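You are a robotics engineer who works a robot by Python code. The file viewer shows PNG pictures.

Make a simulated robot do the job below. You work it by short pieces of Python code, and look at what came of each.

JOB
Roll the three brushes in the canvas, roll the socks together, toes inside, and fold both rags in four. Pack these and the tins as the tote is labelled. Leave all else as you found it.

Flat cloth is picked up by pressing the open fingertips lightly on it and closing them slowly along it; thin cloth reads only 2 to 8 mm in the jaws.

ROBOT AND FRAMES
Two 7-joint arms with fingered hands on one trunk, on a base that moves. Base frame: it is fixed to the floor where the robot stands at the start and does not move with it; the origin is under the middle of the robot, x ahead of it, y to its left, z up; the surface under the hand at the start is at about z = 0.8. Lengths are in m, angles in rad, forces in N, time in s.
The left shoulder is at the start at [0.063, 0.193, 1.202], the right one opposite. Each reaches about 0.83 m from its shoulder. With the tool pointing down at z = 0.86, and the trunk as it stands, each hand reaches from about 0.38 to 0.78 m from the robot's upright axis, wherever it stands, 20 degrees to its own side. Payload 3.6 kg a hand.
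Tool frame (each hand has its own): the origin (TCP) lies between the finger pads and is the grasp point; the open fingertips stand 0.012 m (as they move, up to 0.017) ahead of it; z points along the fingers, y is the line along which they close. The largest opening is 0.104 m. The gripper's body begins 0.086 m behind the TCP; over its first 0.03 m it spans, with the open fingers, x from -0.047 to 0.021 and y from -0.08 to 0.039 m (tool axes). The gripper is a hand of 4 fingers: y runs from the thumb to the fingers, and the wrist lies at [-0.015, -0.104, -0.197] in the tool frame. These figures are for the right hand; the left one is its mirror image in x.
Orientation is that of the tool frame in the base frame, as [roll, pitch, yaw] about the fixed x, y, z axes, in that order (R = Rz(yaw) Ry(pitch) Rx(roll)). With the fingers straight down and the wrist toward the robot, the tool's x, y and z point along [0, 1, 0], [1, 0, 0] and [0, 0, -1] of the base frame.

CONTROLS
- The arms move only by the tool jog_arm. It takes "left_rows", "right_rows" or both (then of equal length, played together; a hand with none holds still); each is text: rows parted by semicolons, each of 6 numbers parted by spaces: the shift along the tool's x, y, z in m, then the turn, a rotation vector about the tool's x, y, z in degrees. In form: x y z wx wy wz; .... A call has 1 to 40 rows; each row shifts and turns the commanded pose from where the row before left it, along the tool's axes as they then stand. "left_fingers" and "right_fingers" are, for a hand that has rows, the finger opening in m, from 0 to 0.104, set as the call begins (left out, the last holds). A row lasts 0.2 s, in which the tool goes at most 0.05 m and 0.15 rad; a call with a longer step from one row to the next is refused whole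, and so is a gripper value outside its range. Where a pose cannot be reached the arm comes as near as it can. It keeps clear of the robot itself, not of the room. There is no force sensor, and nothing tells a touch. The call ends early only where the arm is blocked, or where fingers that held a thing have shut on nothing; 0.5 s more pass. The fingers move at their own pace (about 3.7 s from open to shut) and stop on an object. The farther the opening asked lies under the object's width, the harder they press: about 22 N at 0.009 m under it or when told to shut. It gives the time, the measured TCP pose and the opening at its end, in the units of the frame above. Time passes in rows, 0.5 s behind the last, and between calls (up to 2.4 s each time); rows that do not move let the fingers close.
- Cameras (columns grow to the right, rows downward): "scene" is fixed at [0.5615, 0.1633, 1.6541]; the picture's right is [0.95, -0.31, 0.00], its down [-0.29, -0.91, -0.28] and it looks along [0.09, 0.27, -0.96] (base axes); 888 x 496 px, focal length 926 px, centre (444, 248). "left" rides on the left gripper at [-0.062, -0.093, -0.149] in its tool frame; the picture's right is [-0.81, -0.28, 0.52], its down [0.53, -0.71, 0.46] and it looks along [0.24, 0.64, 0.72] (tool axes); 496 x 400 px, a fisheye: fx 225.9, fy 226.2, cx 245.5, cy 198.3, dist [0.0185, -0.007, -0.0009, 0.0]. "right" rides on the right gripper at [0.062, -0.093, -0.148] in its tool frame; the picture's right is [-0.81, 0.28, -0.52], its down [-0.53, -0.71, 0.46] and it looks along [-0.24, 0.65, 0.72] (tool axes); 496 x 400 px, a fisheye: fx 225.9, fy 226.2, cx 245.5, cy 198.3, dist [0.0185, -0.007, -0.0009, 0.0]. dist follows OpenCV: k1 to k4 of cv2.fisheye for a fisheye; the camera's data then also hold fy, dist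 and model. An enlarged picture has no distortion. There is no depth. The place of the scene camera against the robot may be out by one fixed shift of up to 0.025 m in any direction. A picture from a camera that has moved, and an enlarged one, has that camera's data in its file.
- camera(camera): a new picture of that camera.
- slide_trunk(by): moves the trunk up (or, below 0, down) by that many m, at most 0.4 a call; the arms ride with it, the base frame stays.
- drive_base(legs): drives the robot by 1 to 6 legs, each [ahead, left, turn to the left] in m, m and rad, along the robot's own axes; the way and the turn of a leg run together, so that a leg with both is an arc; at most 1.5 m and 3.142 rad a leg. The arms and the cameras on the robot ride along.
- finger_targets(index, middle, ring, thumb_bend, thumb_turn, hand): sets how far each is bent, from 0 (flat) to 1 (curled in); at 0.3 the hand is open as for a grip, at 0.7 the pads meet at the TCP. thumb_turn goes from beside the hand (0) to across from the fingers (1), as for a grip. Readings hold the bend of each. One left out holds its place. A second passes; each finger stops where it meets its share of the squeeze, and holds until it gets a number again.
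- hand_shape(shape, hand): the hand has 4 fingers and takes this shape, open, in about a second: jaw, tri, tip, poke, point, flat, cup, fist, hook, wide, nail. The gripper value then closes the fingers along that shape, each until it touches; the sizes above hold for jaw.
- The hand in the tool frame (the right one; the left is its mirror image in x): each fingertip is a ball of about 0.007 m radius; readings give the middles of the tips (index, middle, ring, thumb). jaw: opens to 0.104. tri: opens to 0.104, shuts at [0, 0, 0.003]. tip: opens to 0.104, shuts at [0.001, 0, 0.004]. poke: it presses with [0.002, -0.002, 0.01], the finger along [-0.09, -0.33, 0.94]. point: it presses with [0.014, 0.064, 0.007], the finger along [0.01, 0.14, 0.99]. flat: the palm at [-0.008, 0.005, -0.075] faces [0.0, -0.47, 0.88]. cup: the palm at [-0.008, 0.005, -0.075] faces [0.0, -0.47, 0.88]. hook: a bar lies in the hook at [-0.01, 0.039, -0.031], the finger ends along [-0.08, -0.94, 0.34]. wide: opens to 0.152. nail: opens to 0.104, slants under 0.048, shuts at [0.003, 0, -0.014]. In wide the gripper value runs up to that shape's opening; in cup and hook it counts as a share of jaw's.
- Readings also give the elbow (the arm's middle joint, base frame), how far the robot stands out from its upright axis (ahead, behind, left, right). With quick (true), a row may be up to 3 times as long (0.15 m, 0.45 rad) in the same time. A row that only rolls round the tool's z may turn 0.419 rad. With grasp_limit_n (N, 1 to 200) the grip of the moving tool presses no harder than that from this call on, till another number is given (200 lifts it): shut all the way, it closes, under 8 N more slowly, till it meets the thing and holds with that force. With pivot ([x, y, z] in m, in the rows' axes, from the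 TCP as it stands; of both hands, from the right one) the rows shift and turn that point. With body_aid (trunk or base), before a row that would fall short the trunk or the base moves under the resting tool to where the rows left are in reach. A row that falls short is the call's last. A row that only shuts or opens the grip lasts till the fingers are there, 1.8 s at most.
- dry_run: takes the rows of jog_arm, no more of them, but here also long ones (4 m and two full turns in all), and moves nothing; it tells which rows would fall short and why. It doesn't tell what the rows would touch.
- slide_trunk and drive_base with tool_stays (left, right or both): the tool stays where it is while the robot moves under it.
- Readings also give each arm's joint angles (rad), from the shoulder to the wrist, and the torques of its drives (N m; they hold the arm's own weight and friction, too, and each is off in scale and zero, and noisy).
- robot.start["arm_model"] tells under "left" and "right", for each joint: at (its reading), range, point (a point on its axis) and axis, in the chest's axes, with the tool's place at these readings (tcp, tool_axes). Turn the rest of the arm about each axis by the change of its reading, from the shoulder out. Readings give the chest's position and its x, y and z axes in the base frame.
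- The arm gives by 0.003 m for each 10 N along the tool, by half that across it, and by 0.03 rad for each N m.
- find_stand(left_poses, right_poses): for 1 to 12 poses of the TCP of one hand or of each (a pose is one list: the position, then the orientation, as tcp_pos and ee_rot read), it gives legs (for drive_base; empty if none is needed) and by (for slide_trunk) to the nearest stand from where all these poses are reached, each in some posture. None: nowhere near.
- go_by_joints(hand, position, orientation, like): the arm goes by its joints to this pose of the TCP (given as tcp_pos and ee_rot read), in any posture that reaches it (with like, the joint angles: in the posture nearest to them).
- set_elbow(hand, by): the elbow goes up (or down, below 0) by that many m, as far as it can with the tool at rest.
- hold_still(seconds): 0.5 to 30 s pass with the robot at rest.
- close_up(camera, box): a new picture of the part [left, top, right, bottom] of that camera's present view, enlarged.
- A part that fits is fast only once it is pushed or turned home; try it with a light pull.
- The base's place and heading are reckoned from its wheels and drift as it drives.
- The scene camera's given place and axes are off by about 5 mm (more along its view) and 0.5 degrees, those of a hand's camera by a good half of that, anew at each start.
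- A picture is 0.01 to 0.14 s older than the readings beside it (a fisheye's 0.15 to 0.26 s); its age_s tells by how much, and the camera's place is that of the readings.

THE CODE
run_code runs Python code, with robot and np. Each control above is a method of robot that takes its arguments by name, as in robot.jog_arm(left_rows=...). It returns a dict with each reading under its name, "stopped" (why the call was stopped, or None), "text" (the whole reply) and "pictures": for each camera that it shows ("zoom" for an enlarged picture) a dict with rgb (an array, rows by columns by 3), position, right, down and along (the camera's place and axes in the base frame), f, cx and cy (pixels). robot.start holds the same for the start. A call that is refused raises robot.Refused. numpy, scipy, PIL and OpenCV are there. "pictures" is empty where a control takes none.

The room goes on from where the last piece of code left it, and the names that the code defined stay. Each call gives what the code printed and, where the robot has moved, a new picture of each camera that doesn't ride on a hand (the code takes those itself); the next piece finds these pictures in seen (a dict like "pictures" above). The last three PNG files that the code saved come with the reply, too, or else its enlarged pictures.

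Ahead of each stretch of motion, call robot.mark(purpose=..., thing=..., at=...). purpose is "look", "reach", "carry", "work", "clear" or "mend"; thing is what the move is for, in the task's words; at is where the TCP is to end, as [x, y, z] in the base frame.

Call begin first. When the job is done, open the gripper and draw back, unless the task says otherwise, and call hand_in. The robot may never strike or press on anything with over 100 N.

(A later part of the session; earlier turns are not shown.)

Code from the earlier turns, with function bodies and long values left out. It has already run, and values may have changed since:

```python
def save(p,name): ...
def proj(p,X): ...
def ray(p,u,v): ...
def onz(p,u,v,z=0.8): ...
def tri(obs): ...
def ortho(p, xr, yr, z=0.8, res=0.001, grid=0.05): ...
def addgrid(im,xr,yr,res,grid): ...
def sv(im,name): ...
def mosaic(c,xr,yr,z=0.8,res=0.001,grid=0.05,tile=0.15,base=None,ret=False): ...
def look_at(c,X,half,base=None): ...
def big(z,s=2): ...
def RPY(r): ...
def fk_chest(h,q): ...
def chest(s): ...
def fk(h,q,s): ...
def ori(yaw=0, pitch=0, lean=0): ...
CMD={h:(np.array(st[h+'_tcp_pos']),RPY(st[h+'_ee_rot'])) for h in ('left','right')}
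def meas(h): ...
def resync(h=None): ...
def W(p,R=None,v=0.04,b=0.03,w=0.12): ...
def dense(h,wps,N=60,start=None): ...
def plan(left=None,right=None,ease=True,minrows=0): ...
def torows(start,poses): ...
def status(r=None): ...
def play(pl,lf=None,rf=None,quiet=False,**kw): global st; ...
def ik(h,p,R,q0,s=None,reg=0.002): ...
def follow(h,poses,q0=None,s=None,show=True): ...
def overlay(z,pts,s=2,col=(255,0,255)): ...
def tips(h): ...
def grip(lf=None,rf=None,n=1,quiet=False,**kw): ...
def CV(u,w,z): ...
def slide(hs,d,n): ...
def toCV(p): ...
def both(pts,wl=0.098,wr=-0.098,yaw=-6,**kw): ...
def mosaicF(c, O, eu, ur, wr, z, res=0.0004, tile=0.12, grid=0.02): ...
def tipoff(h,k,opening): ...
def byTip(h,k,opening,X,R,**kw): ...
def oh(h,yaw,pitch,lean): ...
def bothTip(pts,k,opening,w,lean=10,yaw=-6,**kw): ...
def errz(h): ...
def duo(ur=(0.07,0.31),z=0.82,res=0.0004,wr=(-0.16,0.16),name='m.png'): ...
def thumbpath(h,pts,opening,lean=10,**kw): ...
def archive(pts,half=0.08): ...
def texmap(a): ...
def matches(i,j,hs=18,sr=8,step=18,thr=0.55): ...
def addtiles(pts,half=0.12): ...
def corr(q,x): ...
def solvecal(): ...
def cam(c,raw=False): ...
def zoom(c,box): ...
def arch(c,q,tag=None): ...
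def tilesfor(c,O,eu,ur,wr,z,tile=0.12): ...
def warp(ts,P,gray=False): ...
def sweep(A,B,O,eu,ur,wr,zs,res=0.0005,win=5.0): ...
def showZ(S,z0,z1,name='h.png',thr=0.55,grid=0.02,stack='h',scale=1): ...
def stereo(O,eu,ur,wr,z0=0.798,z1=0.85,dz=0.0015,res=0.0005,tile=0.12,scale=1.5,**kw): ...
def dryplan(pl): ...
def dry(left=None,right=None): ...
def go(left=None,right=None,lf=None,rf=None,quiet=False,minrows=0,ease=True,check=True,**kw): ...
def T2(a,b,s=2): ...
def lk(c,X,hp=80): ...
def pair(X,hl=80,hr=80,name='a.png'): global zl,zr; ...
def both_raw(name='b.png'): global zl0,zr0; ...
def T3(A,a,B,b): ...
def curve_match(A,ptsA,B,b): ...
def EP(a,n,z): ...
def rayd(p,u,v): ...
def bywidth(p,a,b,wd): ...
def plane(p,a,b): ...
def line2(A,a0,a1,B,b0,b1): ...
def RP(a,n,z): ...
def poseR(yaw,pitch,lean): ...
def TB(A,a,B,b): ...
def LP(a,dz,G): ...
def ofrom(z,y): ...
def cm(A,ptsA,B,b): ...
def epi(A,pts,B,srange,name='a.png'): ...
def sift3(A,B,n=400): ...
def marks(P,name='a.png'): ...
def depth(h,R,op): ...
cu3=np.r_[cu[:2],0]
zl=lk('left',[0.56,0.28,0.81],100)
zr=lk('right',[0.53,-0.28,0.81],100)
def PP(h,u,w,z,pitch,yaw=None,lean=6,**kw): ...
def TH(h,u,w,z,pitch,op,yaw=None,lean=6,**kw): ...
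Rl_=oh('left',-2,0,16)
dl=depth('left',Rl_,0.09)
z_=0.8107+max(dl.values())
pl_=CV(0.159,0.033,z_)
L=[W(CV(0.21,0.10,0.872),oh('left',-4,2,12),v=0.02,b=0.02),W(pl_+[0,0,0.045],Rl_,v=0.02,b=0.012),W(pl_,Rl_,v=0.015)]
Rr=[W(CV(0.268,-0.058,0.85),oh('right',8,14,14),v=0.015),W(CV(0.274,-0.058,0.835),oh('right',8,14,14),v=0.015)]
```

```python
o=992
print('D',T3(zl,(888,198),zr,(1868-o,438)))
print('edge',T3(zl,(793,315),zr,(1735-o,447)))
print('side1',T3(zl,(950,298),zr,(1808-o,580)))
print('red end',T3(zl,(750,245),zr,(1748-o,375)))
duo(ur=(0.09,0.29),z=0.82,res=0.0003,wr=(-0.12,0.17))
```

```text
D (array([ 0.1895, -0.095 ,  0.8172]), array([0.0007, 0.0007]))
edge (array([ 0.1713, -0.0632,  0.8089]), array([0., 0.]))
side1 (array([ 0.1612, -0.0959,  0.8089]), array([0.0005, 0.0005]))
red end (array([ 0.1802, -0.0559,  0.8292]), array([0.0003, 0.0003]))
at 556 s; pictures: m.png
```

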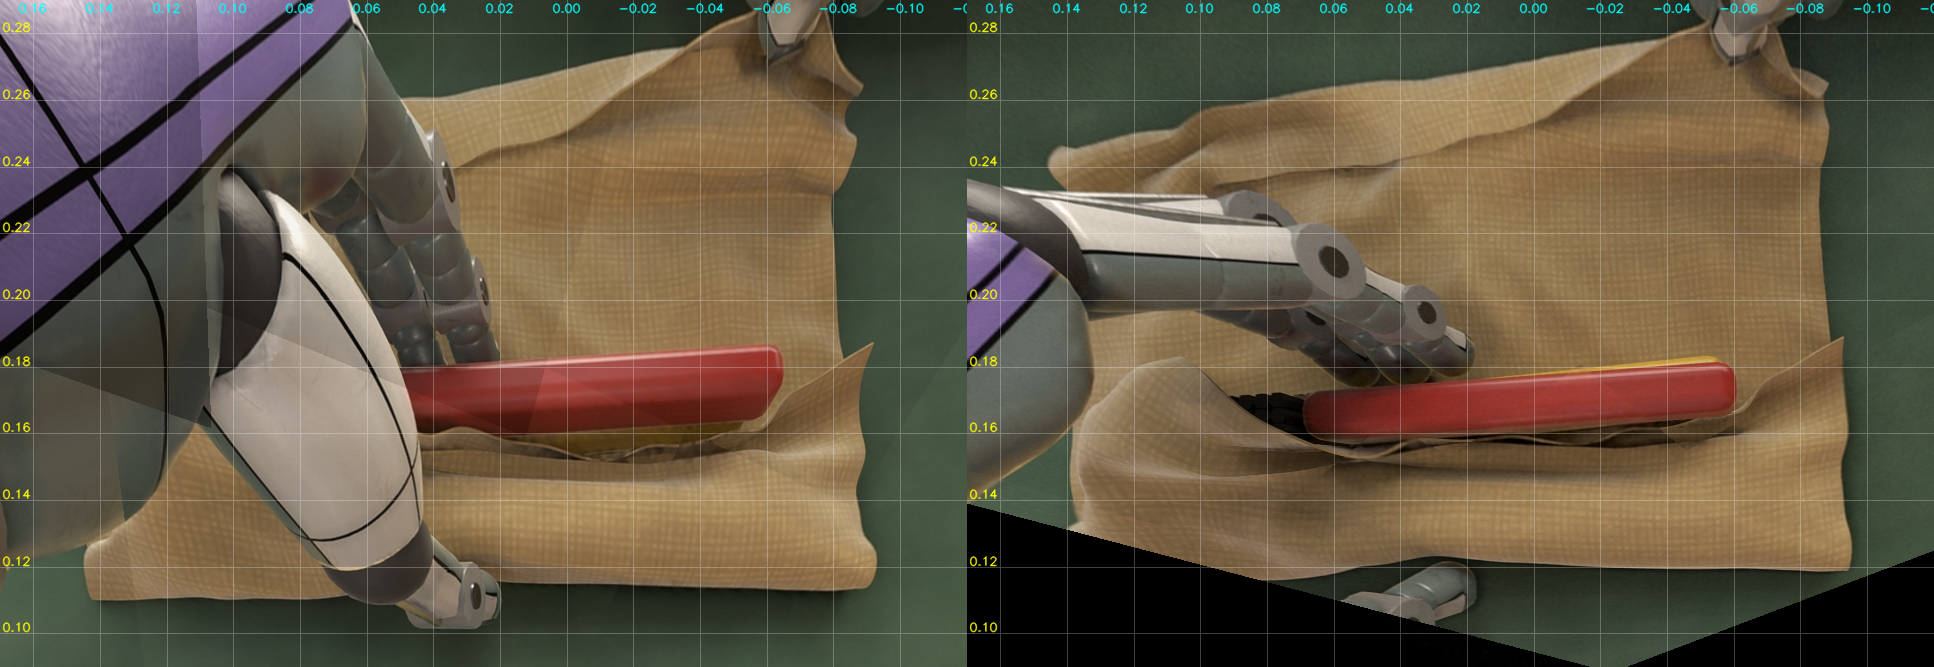

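```python
Rl2=oh('left',-2,0,23); ring=tips('left')[2]
pl2=CMD['left'][0]+Rl_@tipoff('left','ring',0.055)-Rl2@tipoff('left','ring',0.055)
Rr_=oh('right',-24,2,12); dr=depth('right',Rr_,0.04); print(dr)
pr_=CV(0.175,-0.088,0.8078+max(dr.values()))
Rr=[W(CV(0.268,-0.062,0.865),CMD['right'][1],v=0.02,b=0.015),W(pr_+[0,0,0.04],Rr_,v=0.025,b=0.012),W(pr_,Rr_,v=0.012)]
L=[W(pl2,Rl2,v=0.005)]
if dry(L,Rr):
    robot.mark(purpose='clear',thing='canvas tail',at=list(CV(0.274,-0.058,0.828)))
    try: go(right=[W(CV(0.273,-0.058,0.828),CMD['right'][1],v=0.004)],rf=0.012,grasp_limit_n=15)
    except RuntimeError as e: print(e)
    robot.mark(purpose='mend',thing='canvas flap',at=list(pr_))
    go(right=Rr[:1],quiet=True)
    go(left=L,right=Rr[1:],rf=0.04)
    print([np.round(toCV(t),4) for t in tips('right')])
    pair(CV(0.17,-0.05,0.815),80,80)
```

```text
{'index': 0.0017, 'middle': 0.0052, 'ring': 0.0049, 'thumb': 0.0039}
left: p=[0.4866 0.0118 0.8181] err=[ 1.2  0.3 -0.3]mm 0.4deg open=0.0548 q=[ 1.39  0.62 -1.49  1.91  0.39 -1.09  1.54]
right: p=[ 0.6017 -0.0903  0.8283] err=[ 0.3 -0.1  0.3]mm 0.5deg open=0.0147 q=[ 1.72  0.7  -1.87  1.61  0.23 -0.57  1.71]
t 557.4 stopped None chest [0.0442, 0.0, 1.2113] base [-0.0002, 0.001, 0.001]
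left: p=[0.4866 0.0133 0.8217] err=[1.1 0.7 0.1]mm 0.2deg open=0.0548 q=[ 1.35  0.69 -1.45  1.92  0.4  -0.95  1.56]
right: p=[ 0.5008 -0.1095  0.8139] err=[-0.   0.3  0.9]mm 0.3deg open=0.0397 q=[ 1.67  0.7  -1.86  1.97  0.36 -1.29  2.11]
t 560.9 stopped None chest [0.0445, 0.0001, 1.2102] base [-0.0002, 0.001, 0.001]
[array([ 0.2022, -0.0897,  0.8122]), array([ 0.198 , -0.1054,  0.8094]), array([ 0.1935, -0.1227,  0.8093]), array([ 0.1487, -0.0783,  0.8095])]
right pic starts at col 992 (992, 992, 3) (992, 992, 3)
at 561 s; pictures: scene, a.png
```

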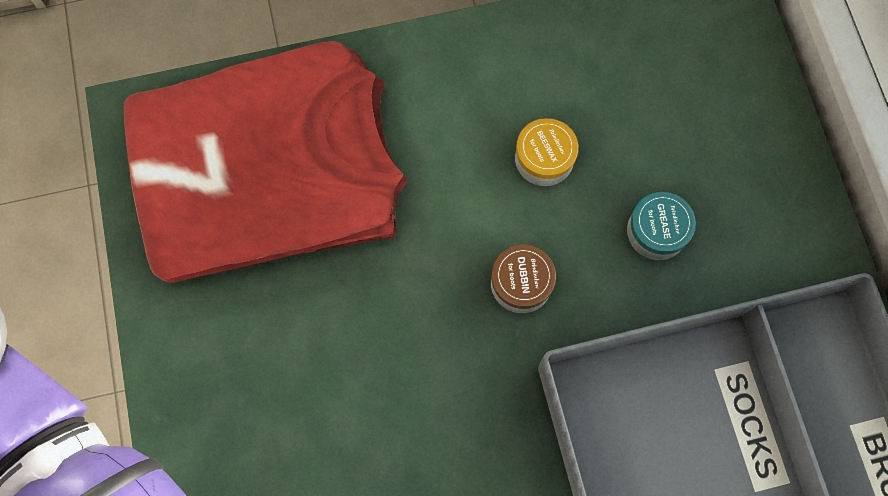

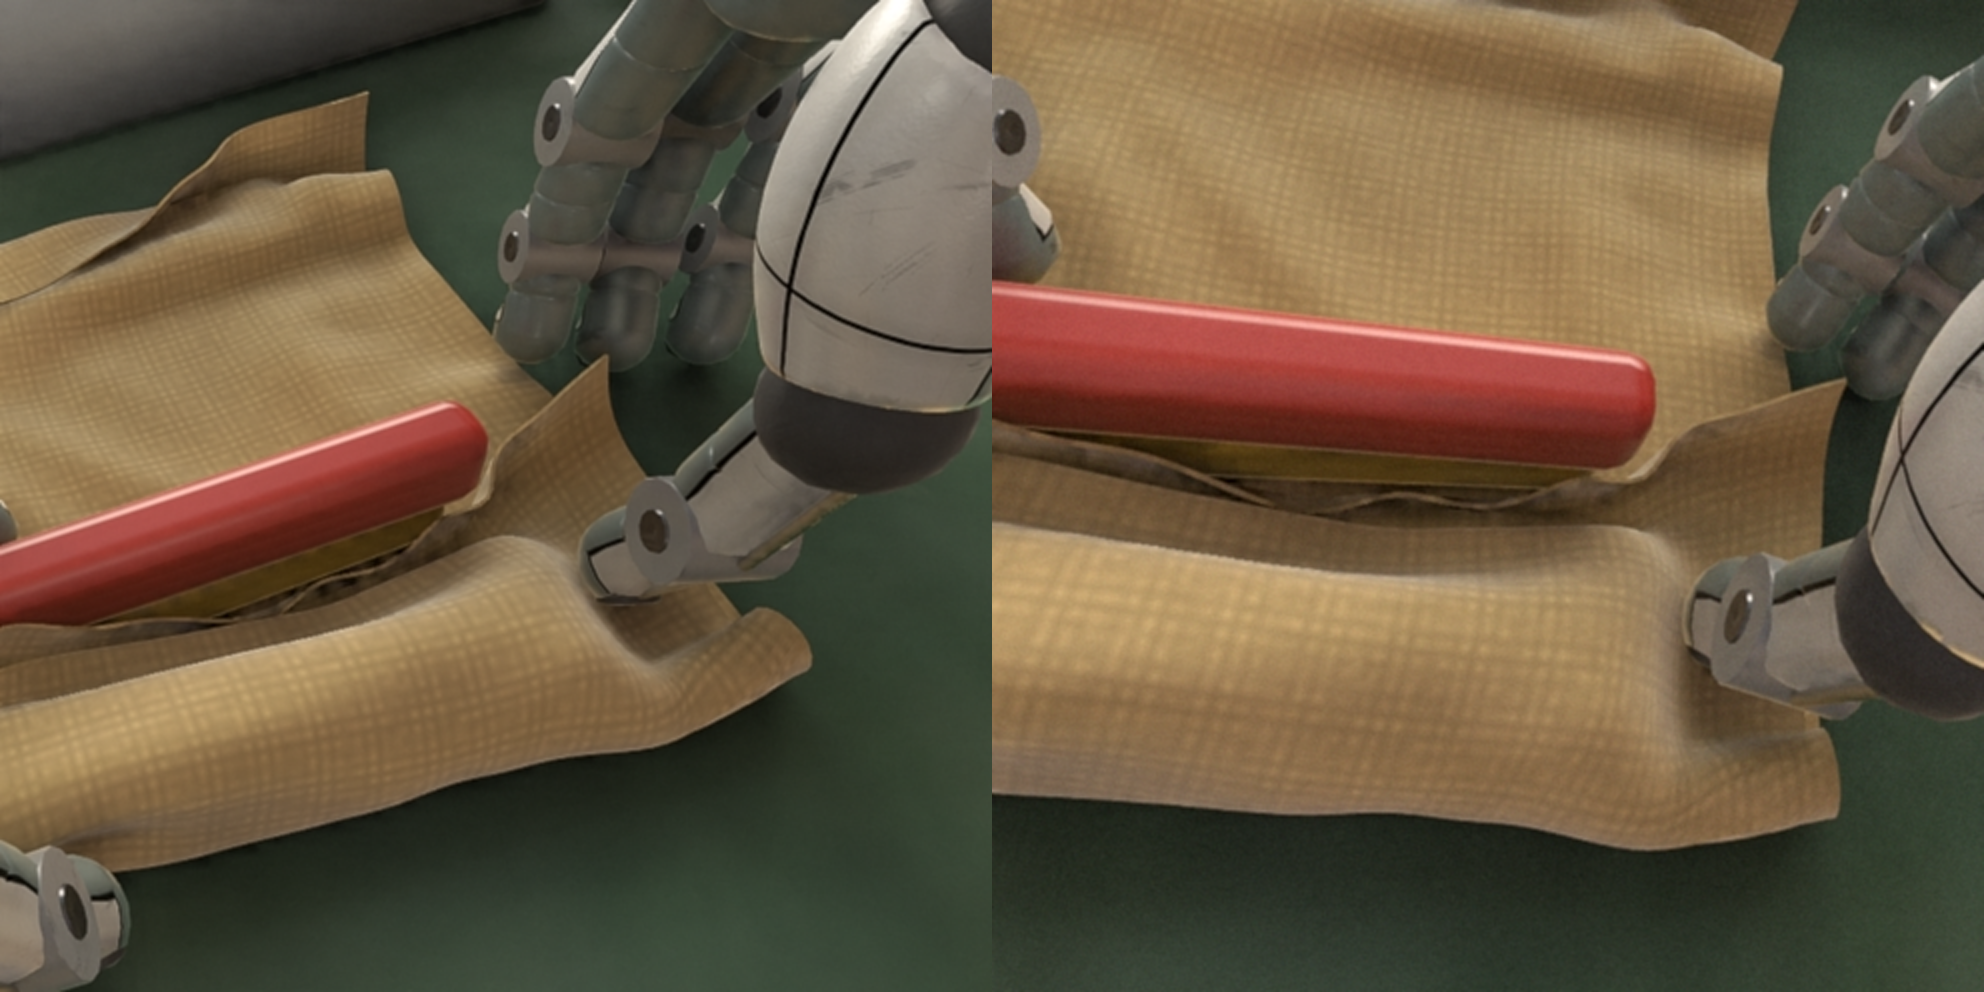

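```python
robot.mark(purpose='work',thing='canvas flap',at=list(CV(0.158,-0.094,0.852)))
go(right=[W(pr_+[0,0,0.0018],Rr_,v=0.002)],rf=0.0,grasp_limit_n=15,quiet=True)
grip(rf=0.0,n=1)
try: go(right=[W(CV(0.165,-0.092,0.835),Rr_,v=0.008,b=0.008),W(CV(0.158,-0.094,0.852),oh('right',-15,-5,14),v=0.008)])
except RuntimeError as e: print(e)
pair(CV(0.155,0.0,0.82),105,105)
```

```text
left: p=[0.4866 0.013  0.8216] err=[ 1.1  0.4 -0. ]mm 0.2deg open=0.0548 q=[ 1.35  0.69 -1.45  1.92  0.4  -0.95  1.56]
right: p=[ 0.5007 -0.1096  0.8149] err=[-0.1  0.2  0.1]mm 0.3deg open=0.0084 q=[ 1.67  0.71 -1.85  1.97  0.37 -1.3   2.1 ]
t 562.4 stopped None chest [0.0446, -0.0, 1.2102] base [-0.0002, 0.001, 0.001]
left: p=[0.4865 0.0131 0.8215] err=[ 1.   0.5 -0.1]mm 0.2deg open=0.0548 q=[ 1.35  0.69 -1.45  1.92  0.4  -0.95  1.56]
right: p=[ 0.4835 -0.1143  0.8528] err=[ 0.2 -0.3  0.8]mm 0.4deg open=0.0 q=[ 1.78  0.84 -1.84  2.07  0.58 -1.13  1.9 ]
t 564.5 stopped None chest [0.0445, -0.0001, 1.2102] base [-0.0002, 0.001, 0.001]
right pic starts at col 992 (992, 992, 3) (992, 992, 3)
at 565 s; pictures: scene, a.png
```

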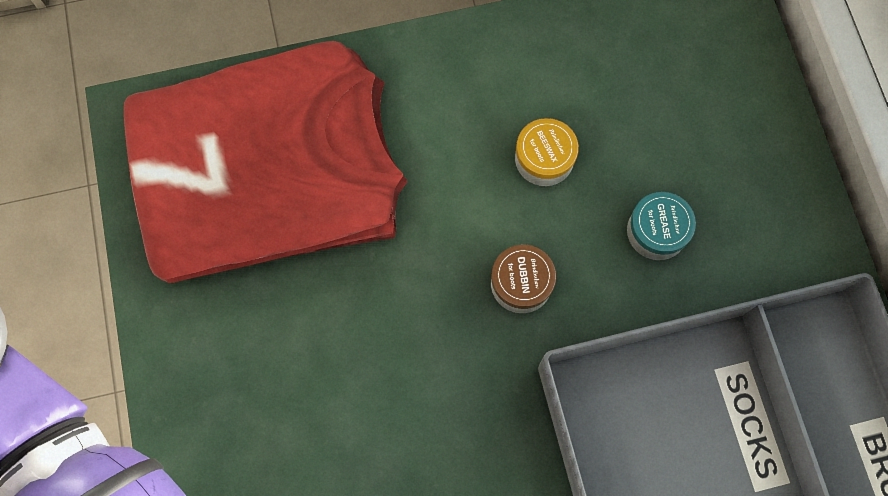

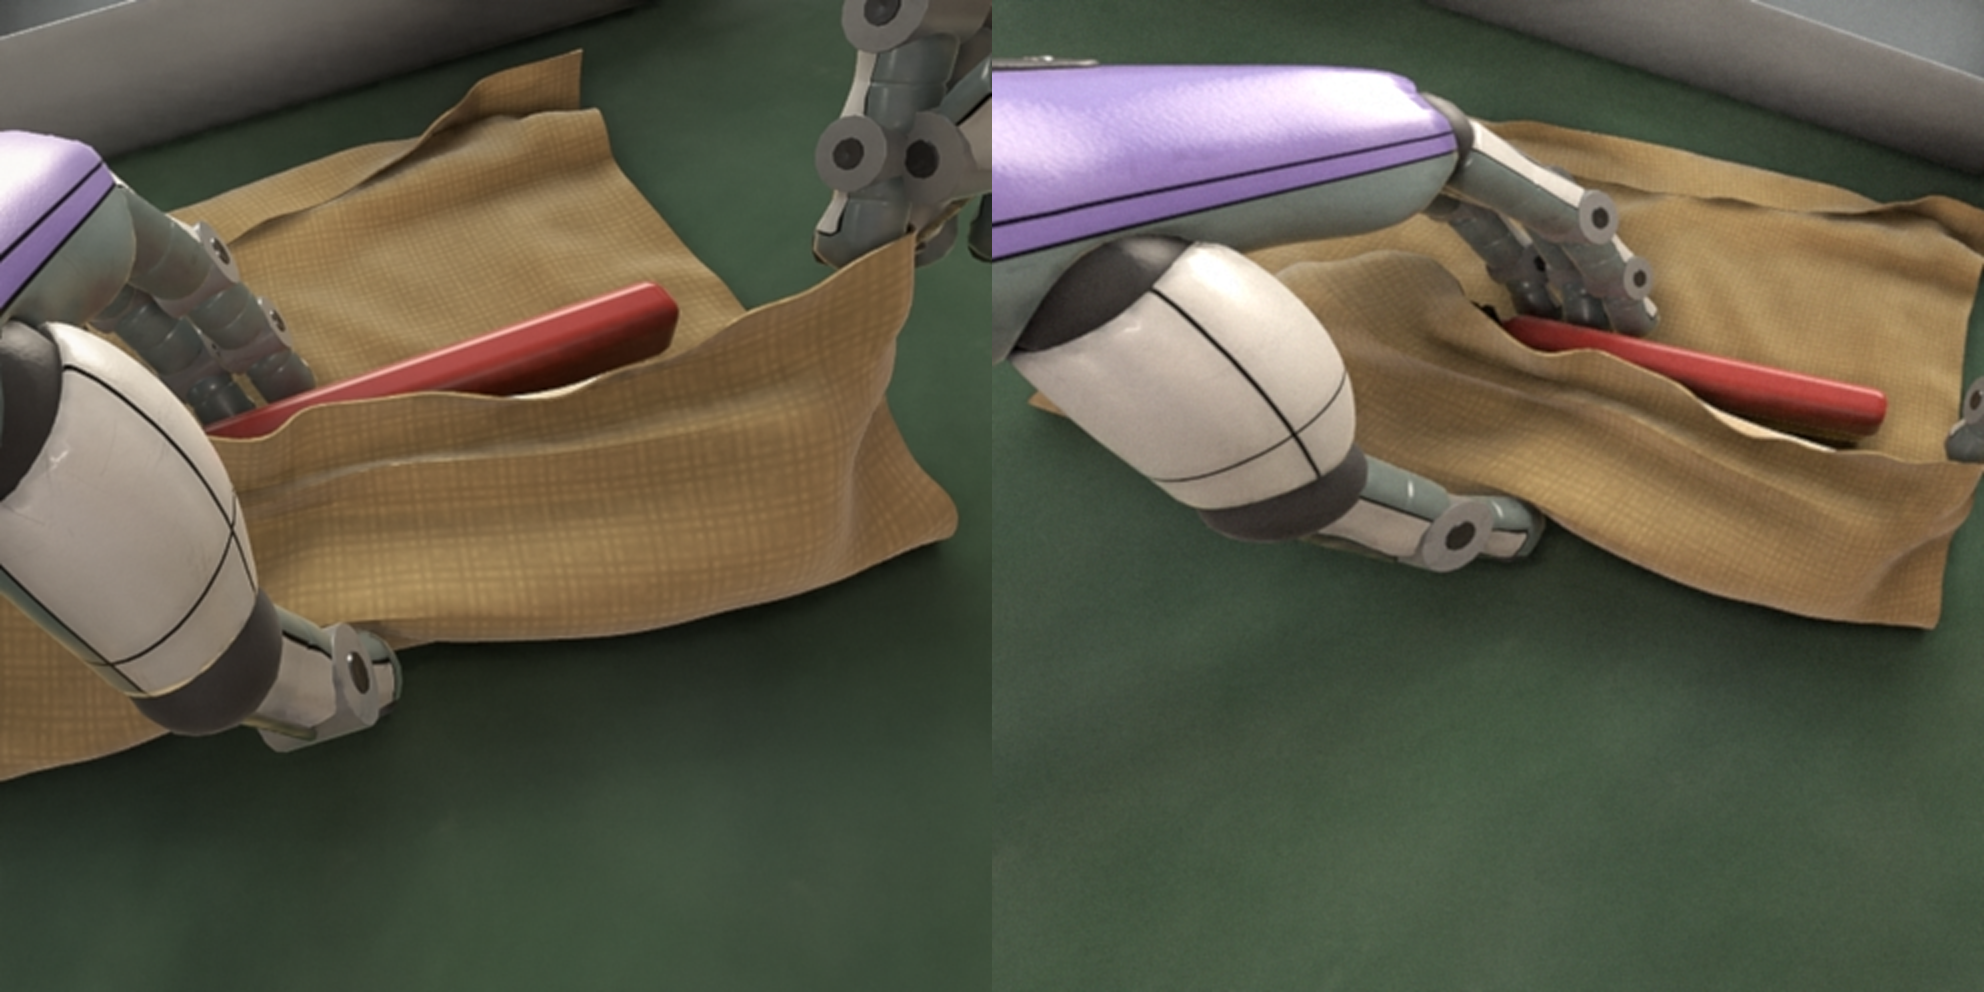

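```python
try: go(right=[W(CV(0.162,-0.098,0.861),CMD['right'][1],v=0.005)],quiet=True)
except RuntimeError as e: print(e)
robot.mark(purpose='work',thing='brushes',at=list(CMD['left'][0]-0.008*cu3))
try: go(left=[W(CMD['left'][0]-0.008*cu3,Rl2,v=0.0015)],lf=0.037)
except RuntimeError as e: print(e)
print([np.round(toCV(t),4) for t in tips('left')])
pair(CV(0.15,0.0,0.82),105,105)
```

```text
left: p=[0.4789 0.0142 0.8211] err=[ 1.4  0.8 -0.5]mm 0.2deg open=0.0359 q=[ 1.33  0.7  -1.44  1.95  0.38 -0.96  1.57]
right: p=[ 0.487  -0.1182  0.8618] err=[0.1 0.2 0.8]mm 0.1deg open=0.0 q=[ 1.8   0.86 -1.83  2.08  0.62 -1.12  1.87]
t 569.5 stopped None chest [0.0446, -0.0, 1.2102] base [-0.0002, 0.001, 0.001]
[array([0.1661, 0.0277, 0.8199]), array([0.1647, 0.0425, 0.8131]), array([0.1655, 0.0611, 0.8106]), array([0.1131, 0.03  , 0.8176])]
right pic starts at col 992 (992, 992, 3) (992, 992, 3)
at 570 s; pictures: scene, a.png
```

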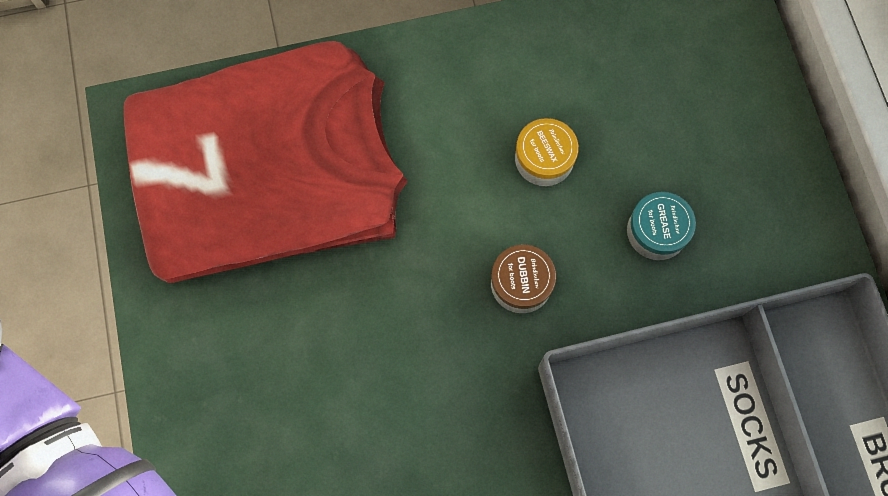

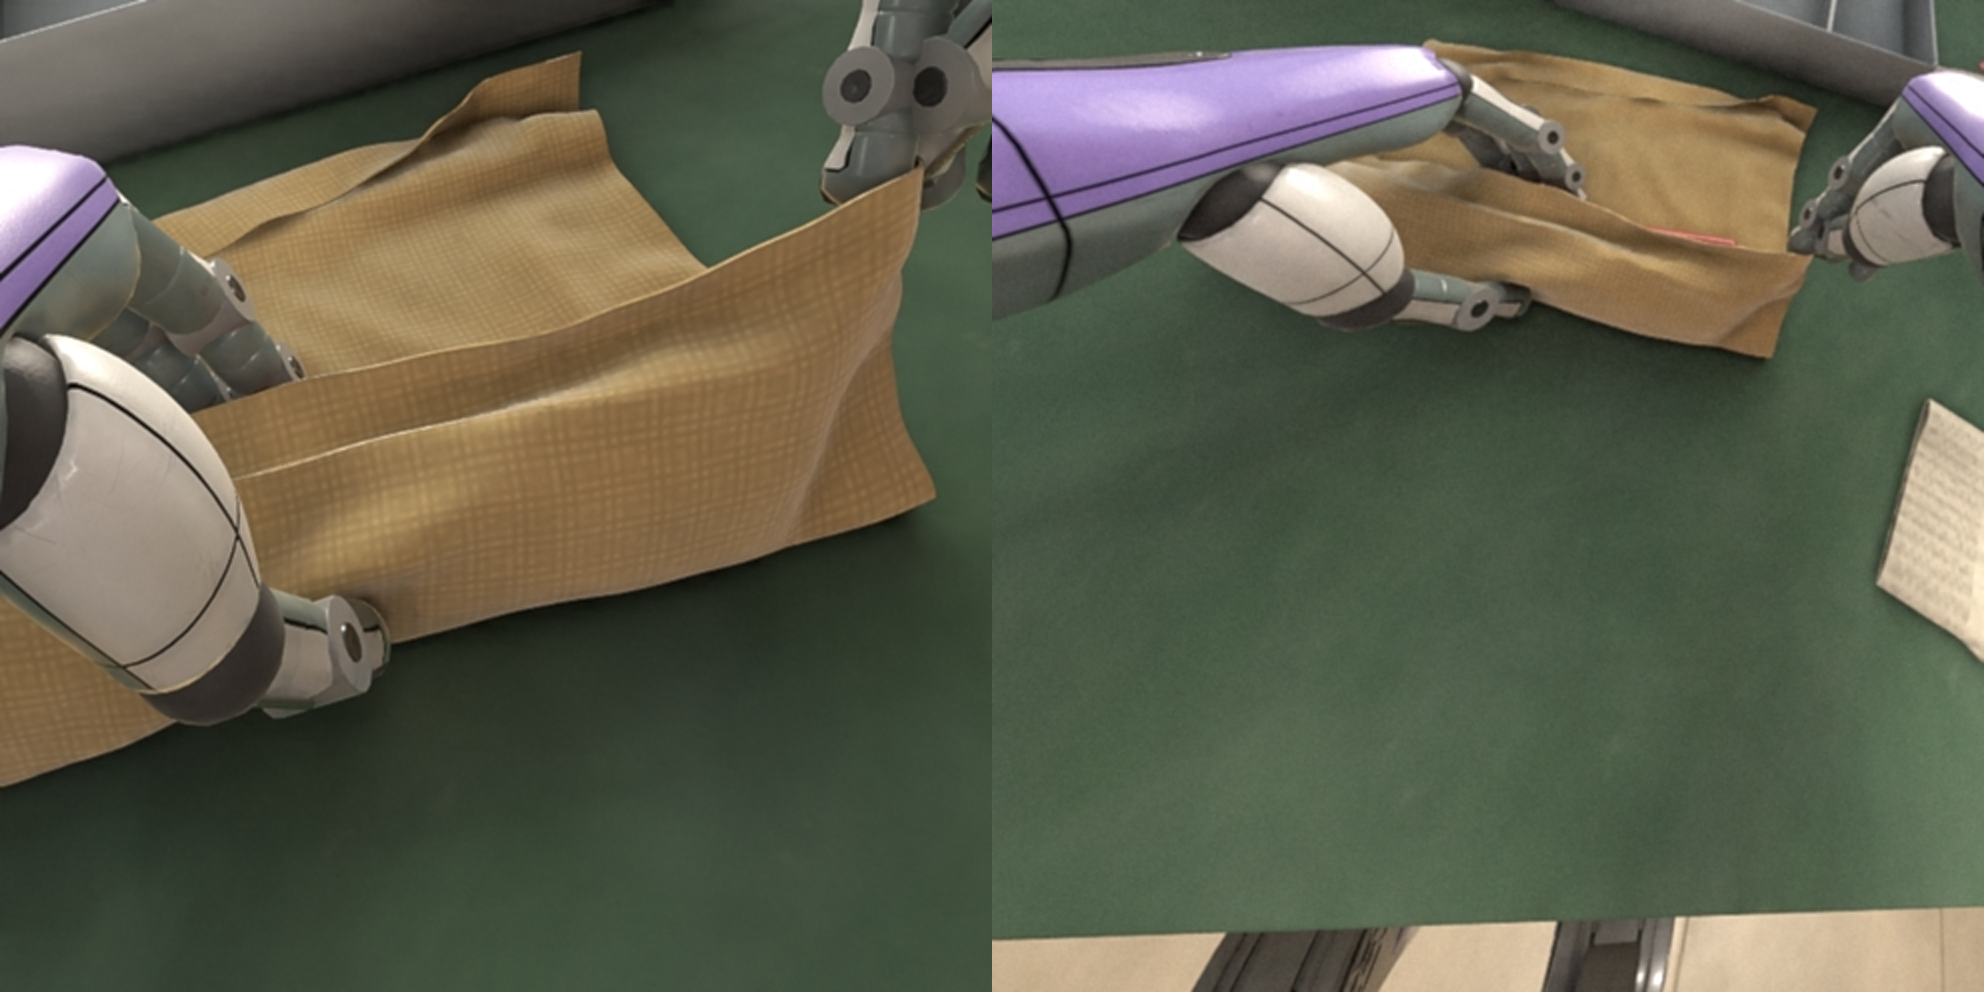

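```python
Rl3=oh('left',-4,8,18)
def THl(u,w,z,op=0.045,R=Rl3,**kw): return byTip('left','thumb',op,CV(u,w,z),R,**kw)
L1=[THl(0.113,0.032,0.846,v=0.012)]
L2=[THl(0.140,0.034,0.846,v=0.008,b=0.008),THl(0.165,0.034,0.840,v=0.007,b=0.006),THl(0.173,0.034,0.822,v=0.006)]
R2=[W(CV(0.178,-0.098,0.850),oh('right',-15,-12,14),v=0.007,b=0.008),W(CV(0.183,-0.096,0.824),oh('right',-15,-18,14),v=0.007)]
if dry(L1+L2,R2):
    robot.mark(purpose='work',thing='canvas flap',at=list(R2[-1]['p']))
    try: go(left=L1,lf=0.045,quiet=True)
    except RuntimeError as e: print(e)
    try: go(left=L2,right=R2)
    except RuntimeError as e: print(e)
    pair(CV(0.17,0.02,0.82),105,105,name='b.png')
    robot.mark(purpose='clear',thing='canvas flap',at=list(CV(0.225,-0.075,0.88)))
    try: go(right=[W(CMD['right'][0]+0.006*cu3,CMD['right'][1],v=0.003)],rf=0.02,quiet=True)
    except RuntimeError as e: print(e)
    go(left=[THl(0.185,0.036,0.828,v=0.012,b=0.008),W(CV(0.225,0.115,0.88),oh('left',-6,0,8),v=0.03)],right=[W(CV(0.20,-0.096,0.85),oh('right',-15,-15,14),v=0.015,b=0.01),W(CV(0.235,-0.075,0.88),oh('right',0,0,8),v=0.025)])
    duo(ur=(0.09,0.31),z=0.81,res=0.0003,wr=(-0.12,0.17))
    pair(CV(0.24,0.035,0.81),100,100)
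```

```text
left: p=[0.5418 0.0116 0.829 ] err=[ 0.9  1.  -0. ]mm 0.3deg open=0.0441 q=[ 1.4   0.61 -1.46  1.78  0.32 -0.91  1.49]
right: p=[ 0.5084 -0.1182  0.824 ] err=[0.4 0.4 0. ]mm 0.4deg open=0.0 q=[ 1.78  0.77 -1.81  1.78  0.97 -0.96  1.61]
t 573.5 stopped None chest [0.0443, -0.0, 1.2108] base [-0.0002, 0.001, 0.001]
right pic starts at col 992 (992, 992, 3) (992, 992, 3)
left: p=[0.5728 0.0874 0.8801] err=[1.  0.5 0.1]mm 0.4deg open=0.0445 q=[ 1.65  0.7  -1.5   1.74  0.75 -1.02  1.17]
right: p=[ 0.5624 -0.1036  0.88  ] err=[ 0.5 -0.4  0. ]mm 0.3deg open=0.0223 q=[ 1.91  0.72 -1.86  1.8   0.76 -0.94  1.48]
t 578.1 stopped None chest [0.0447, -0.0001, 1.2099] base [-0.0002, 0.001, 0.001]
right pic starts at col 992 (992, 992, 3) (992, 992, 3)
at 578 s; pictures: scene, b.png, m.png, a.png
```

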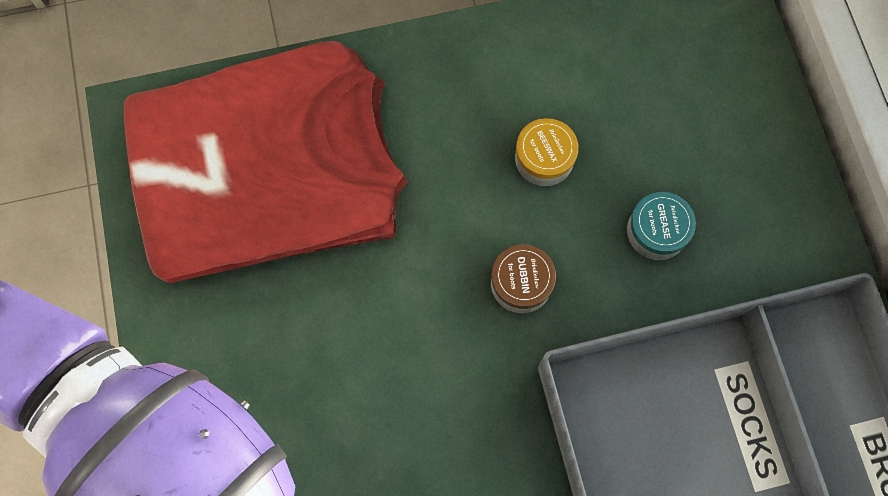

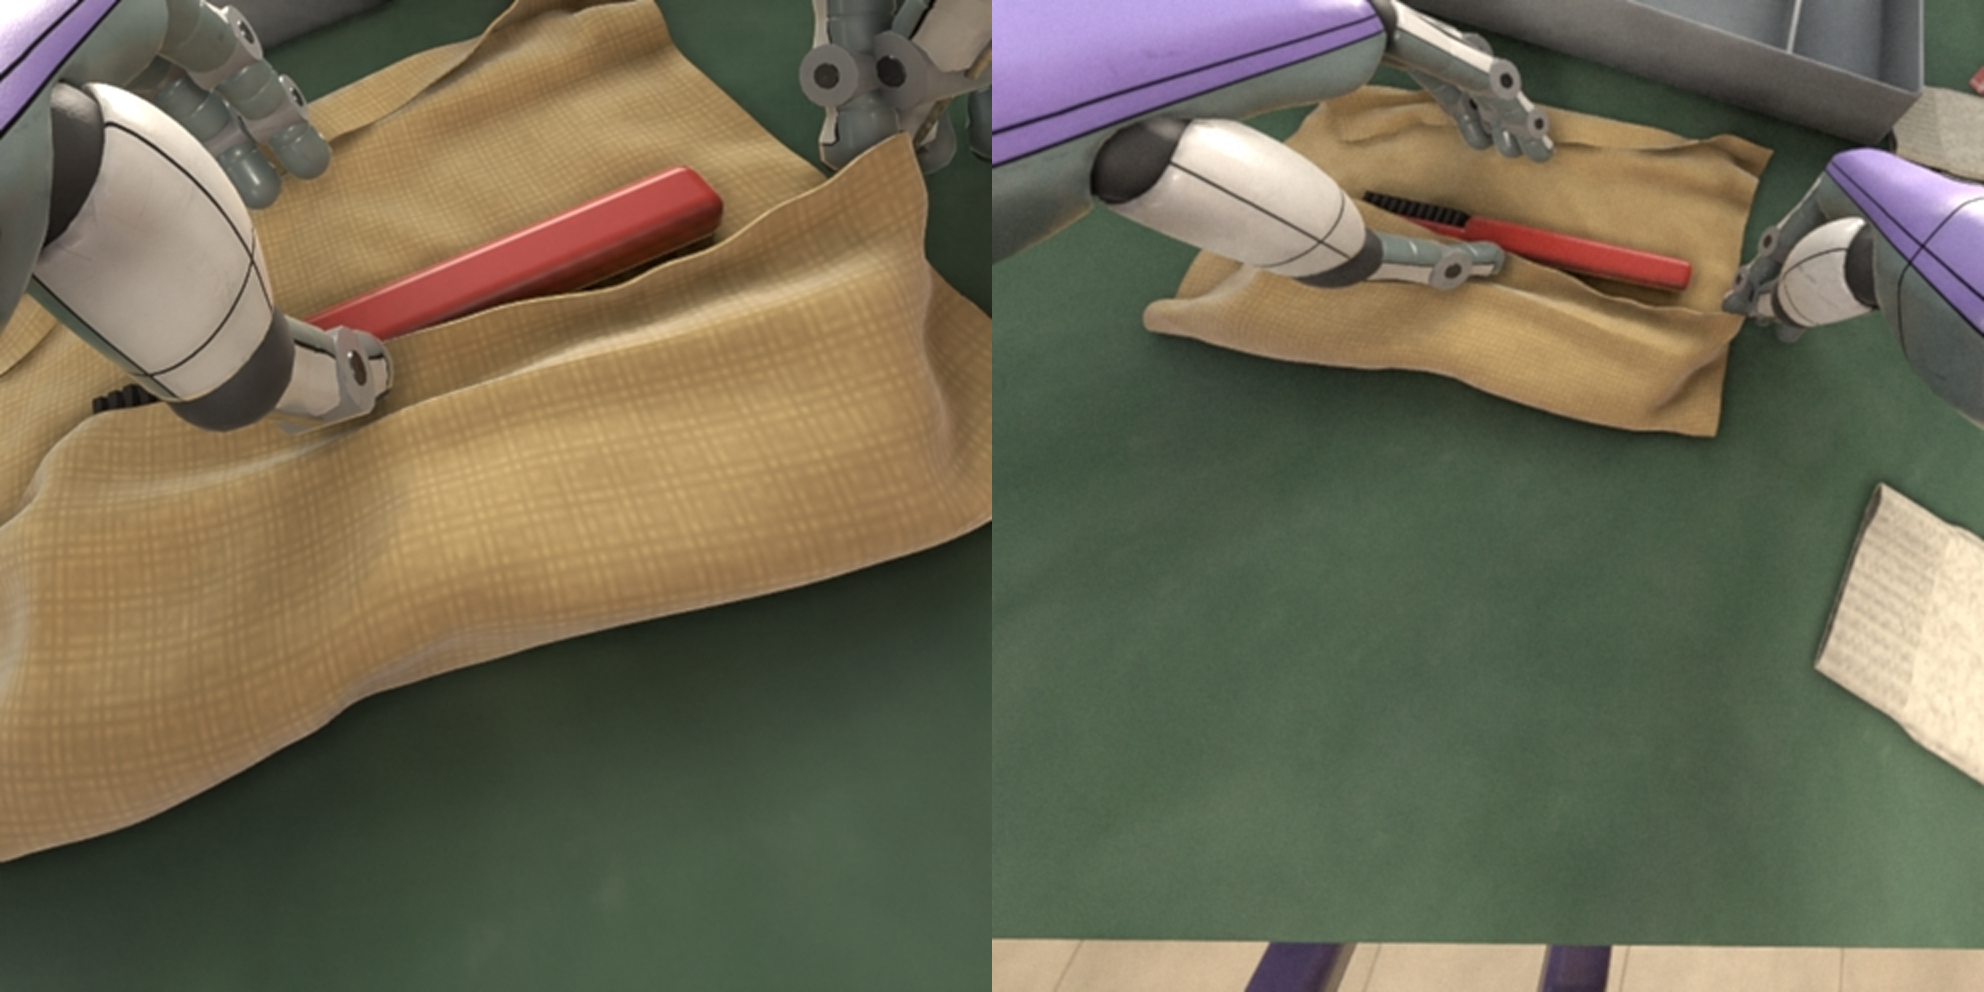

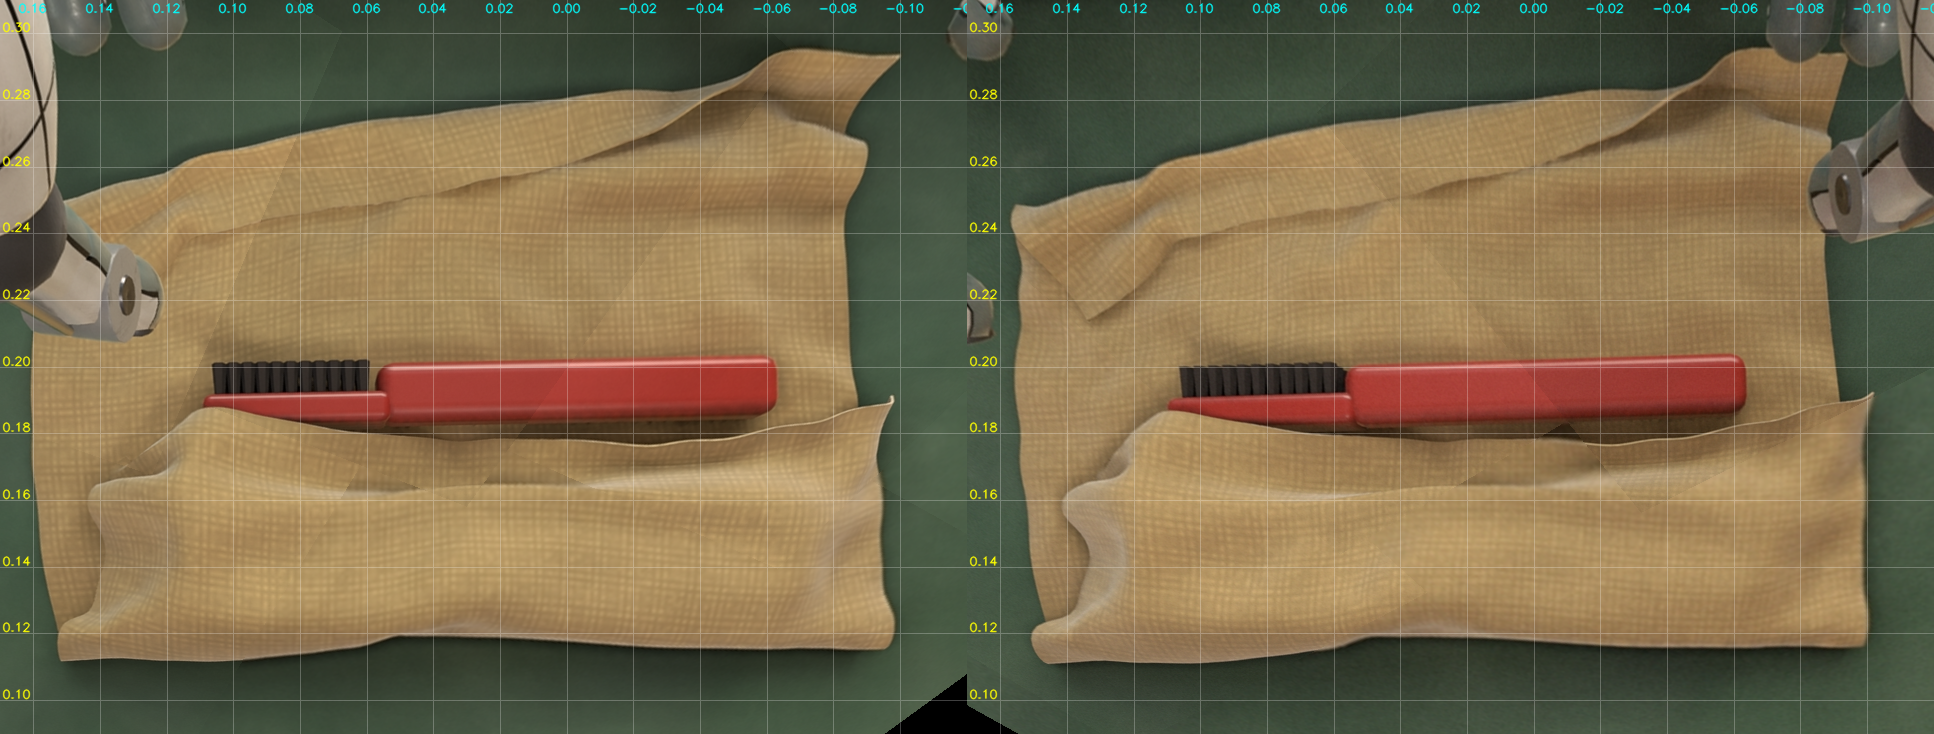

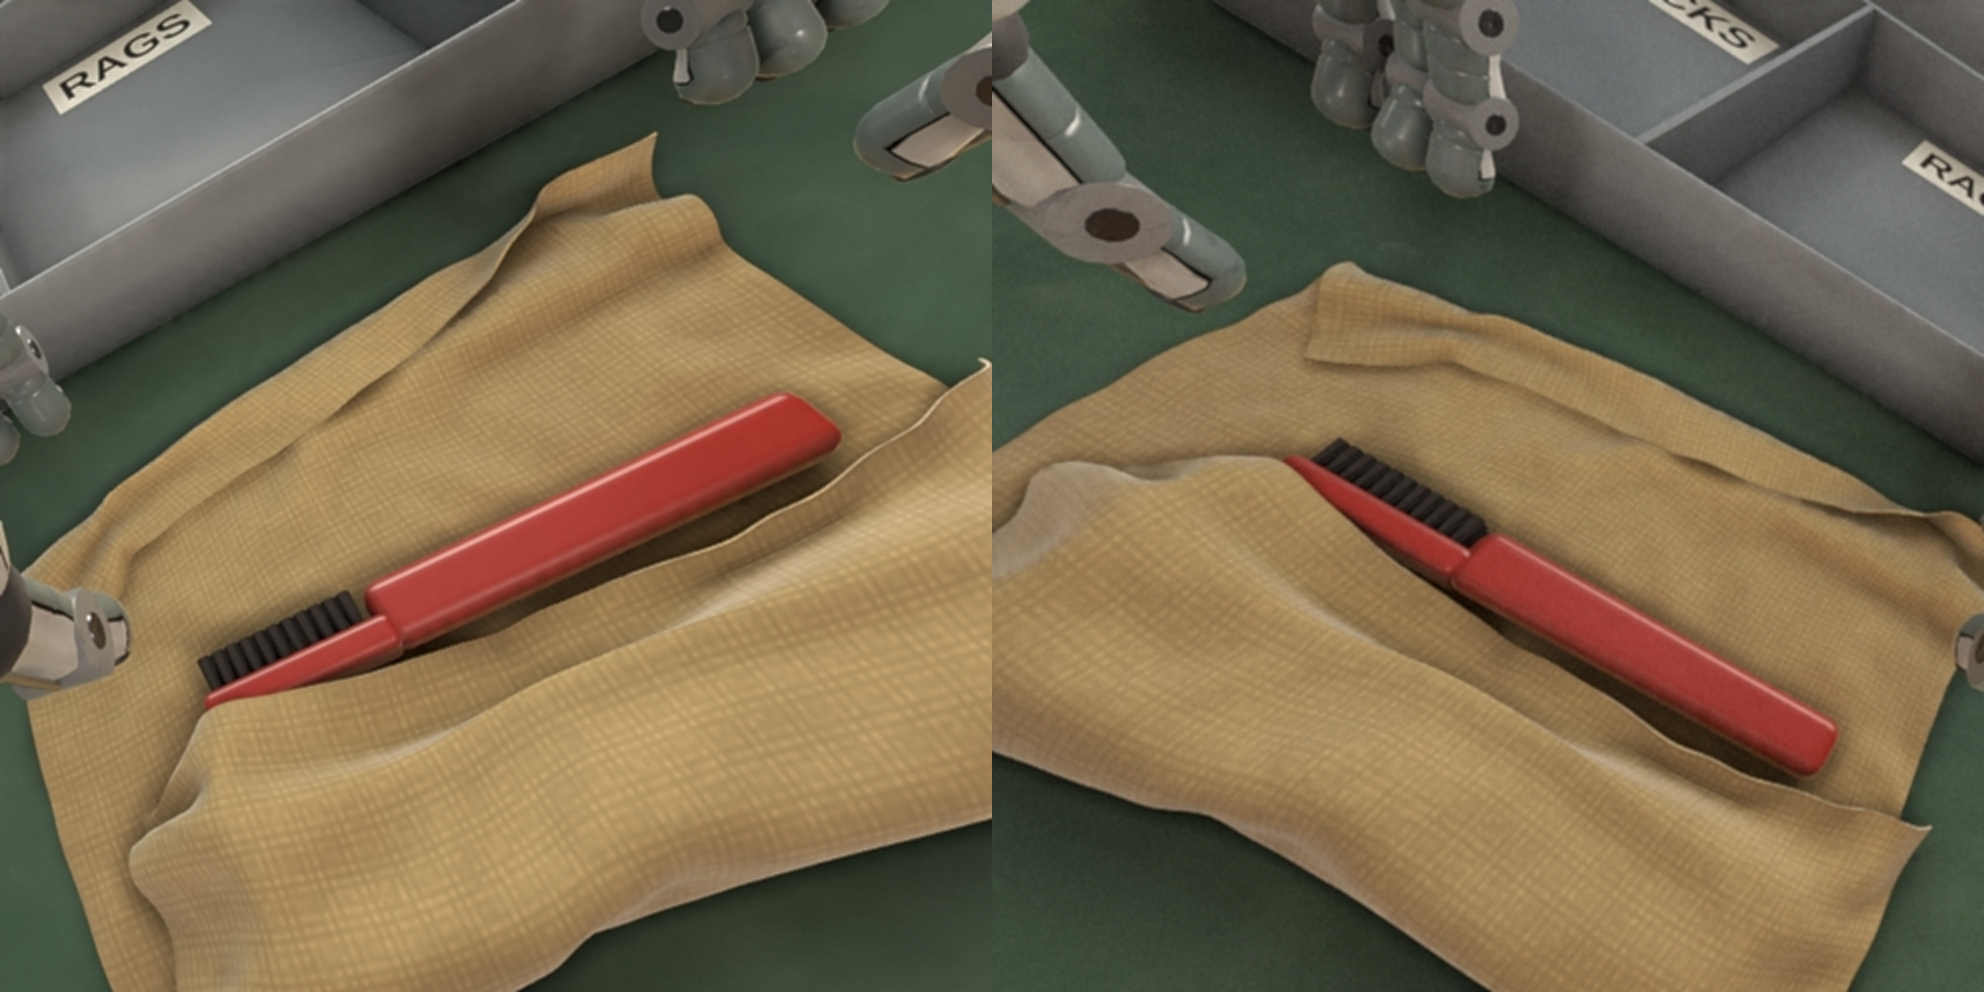

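```python
pair(CV(0.178,-0.05,0.815),45,60)
```

```text
right pic starts at col 992 (992, 992, 3) (992, 992, 3)
at 578 s; pictures: a.png
```

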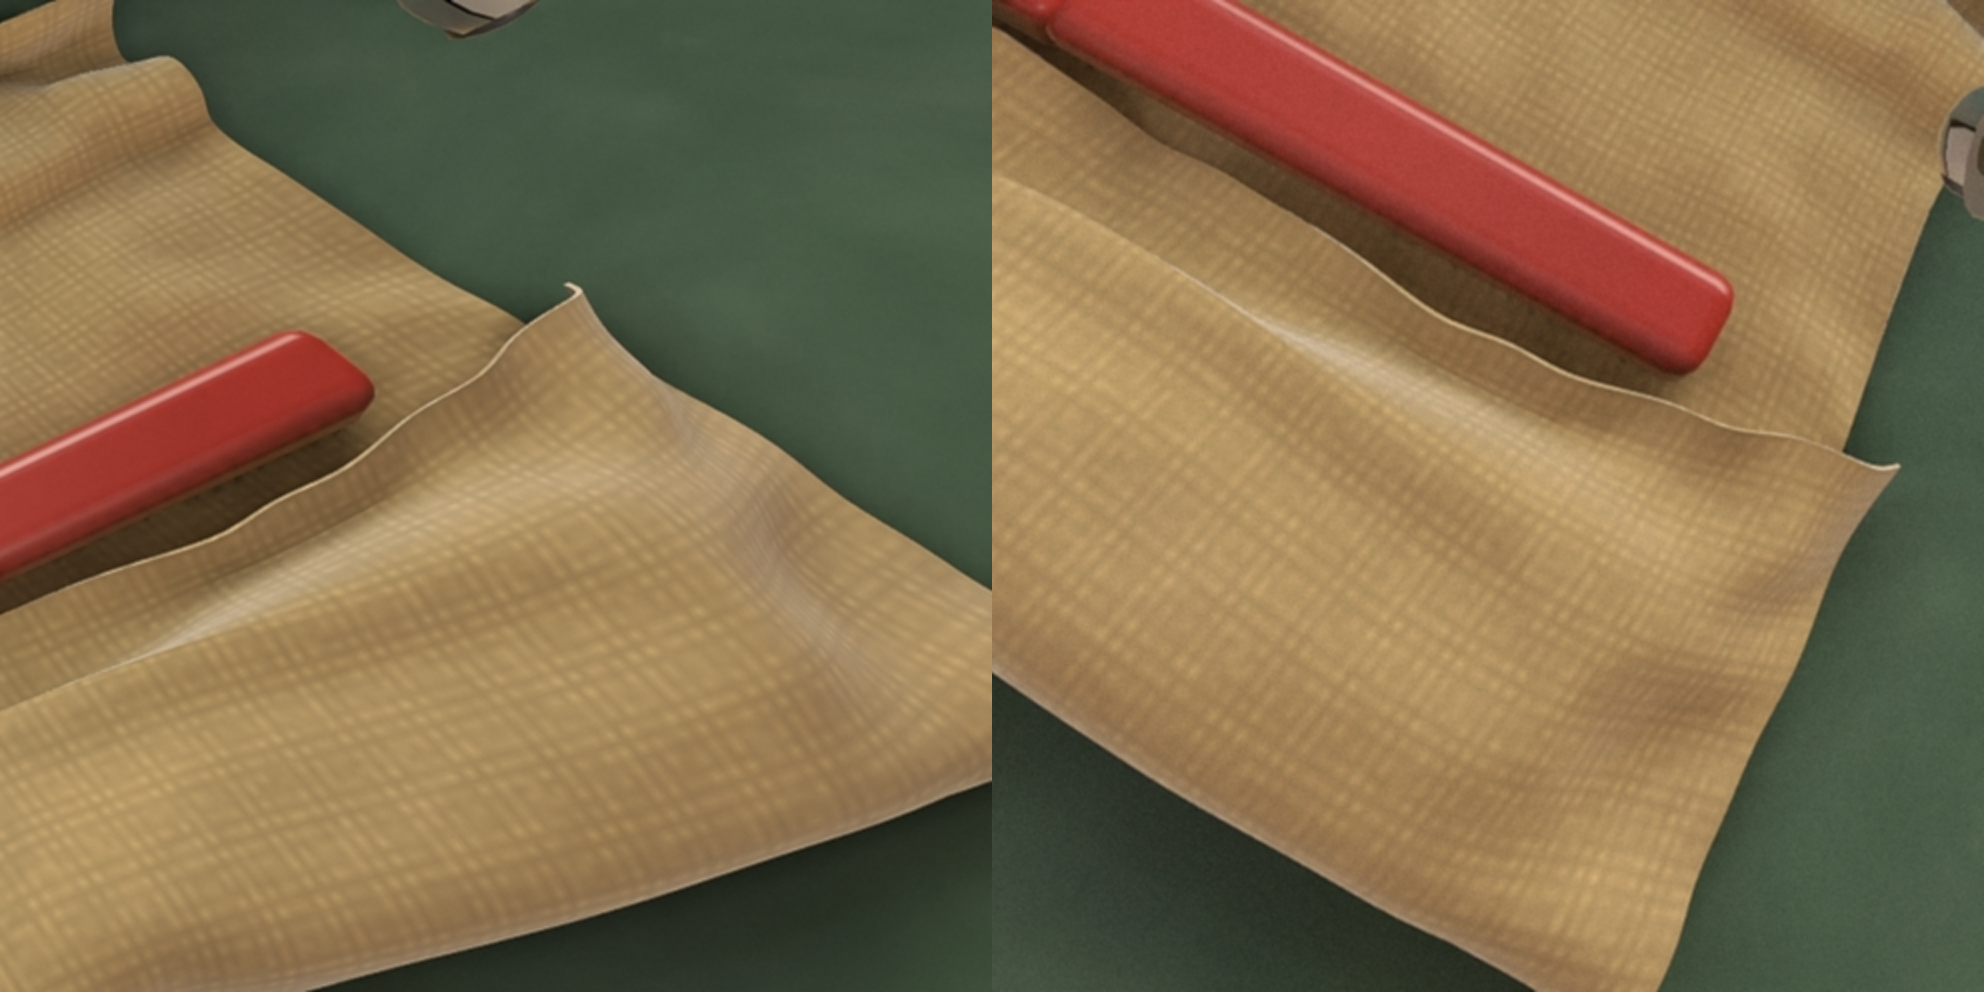

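```python
print('D',T3(zl,(572,287),zr,(1897-o,467)))
print('e1',T3(zl,(480,377),zr,(1730-o,428)))
print('e2',T3(zl,(345,467),zr,(1570-o,376)))
print('e3',T3(zl,(210,540),zr,(1430-o,310)))
print('red',T3(zl,(300,335),zr,(1728-o,287)))
```

```text
D (array([ 0.1932, -0.1038,  0.8016]), array([0.0008, 0.0008]))
e1 (array([ 0.1827, -0.0725,  0.8141]), array([0.0005, 0.0005]))
e2 (array([ 0.1777, -0.0461,  0.8143]), array([0.0002, 0.0002]))
e3 (array([ 0.1759, -0.0222,  0.8129]), array([0.0003, 0.0003]))
red (array([ 0.202 , -0.061 ,  0.8101]), array([0.0007, 0.0007]))
at 578 s; pictures: none, as the robot has not moved
```

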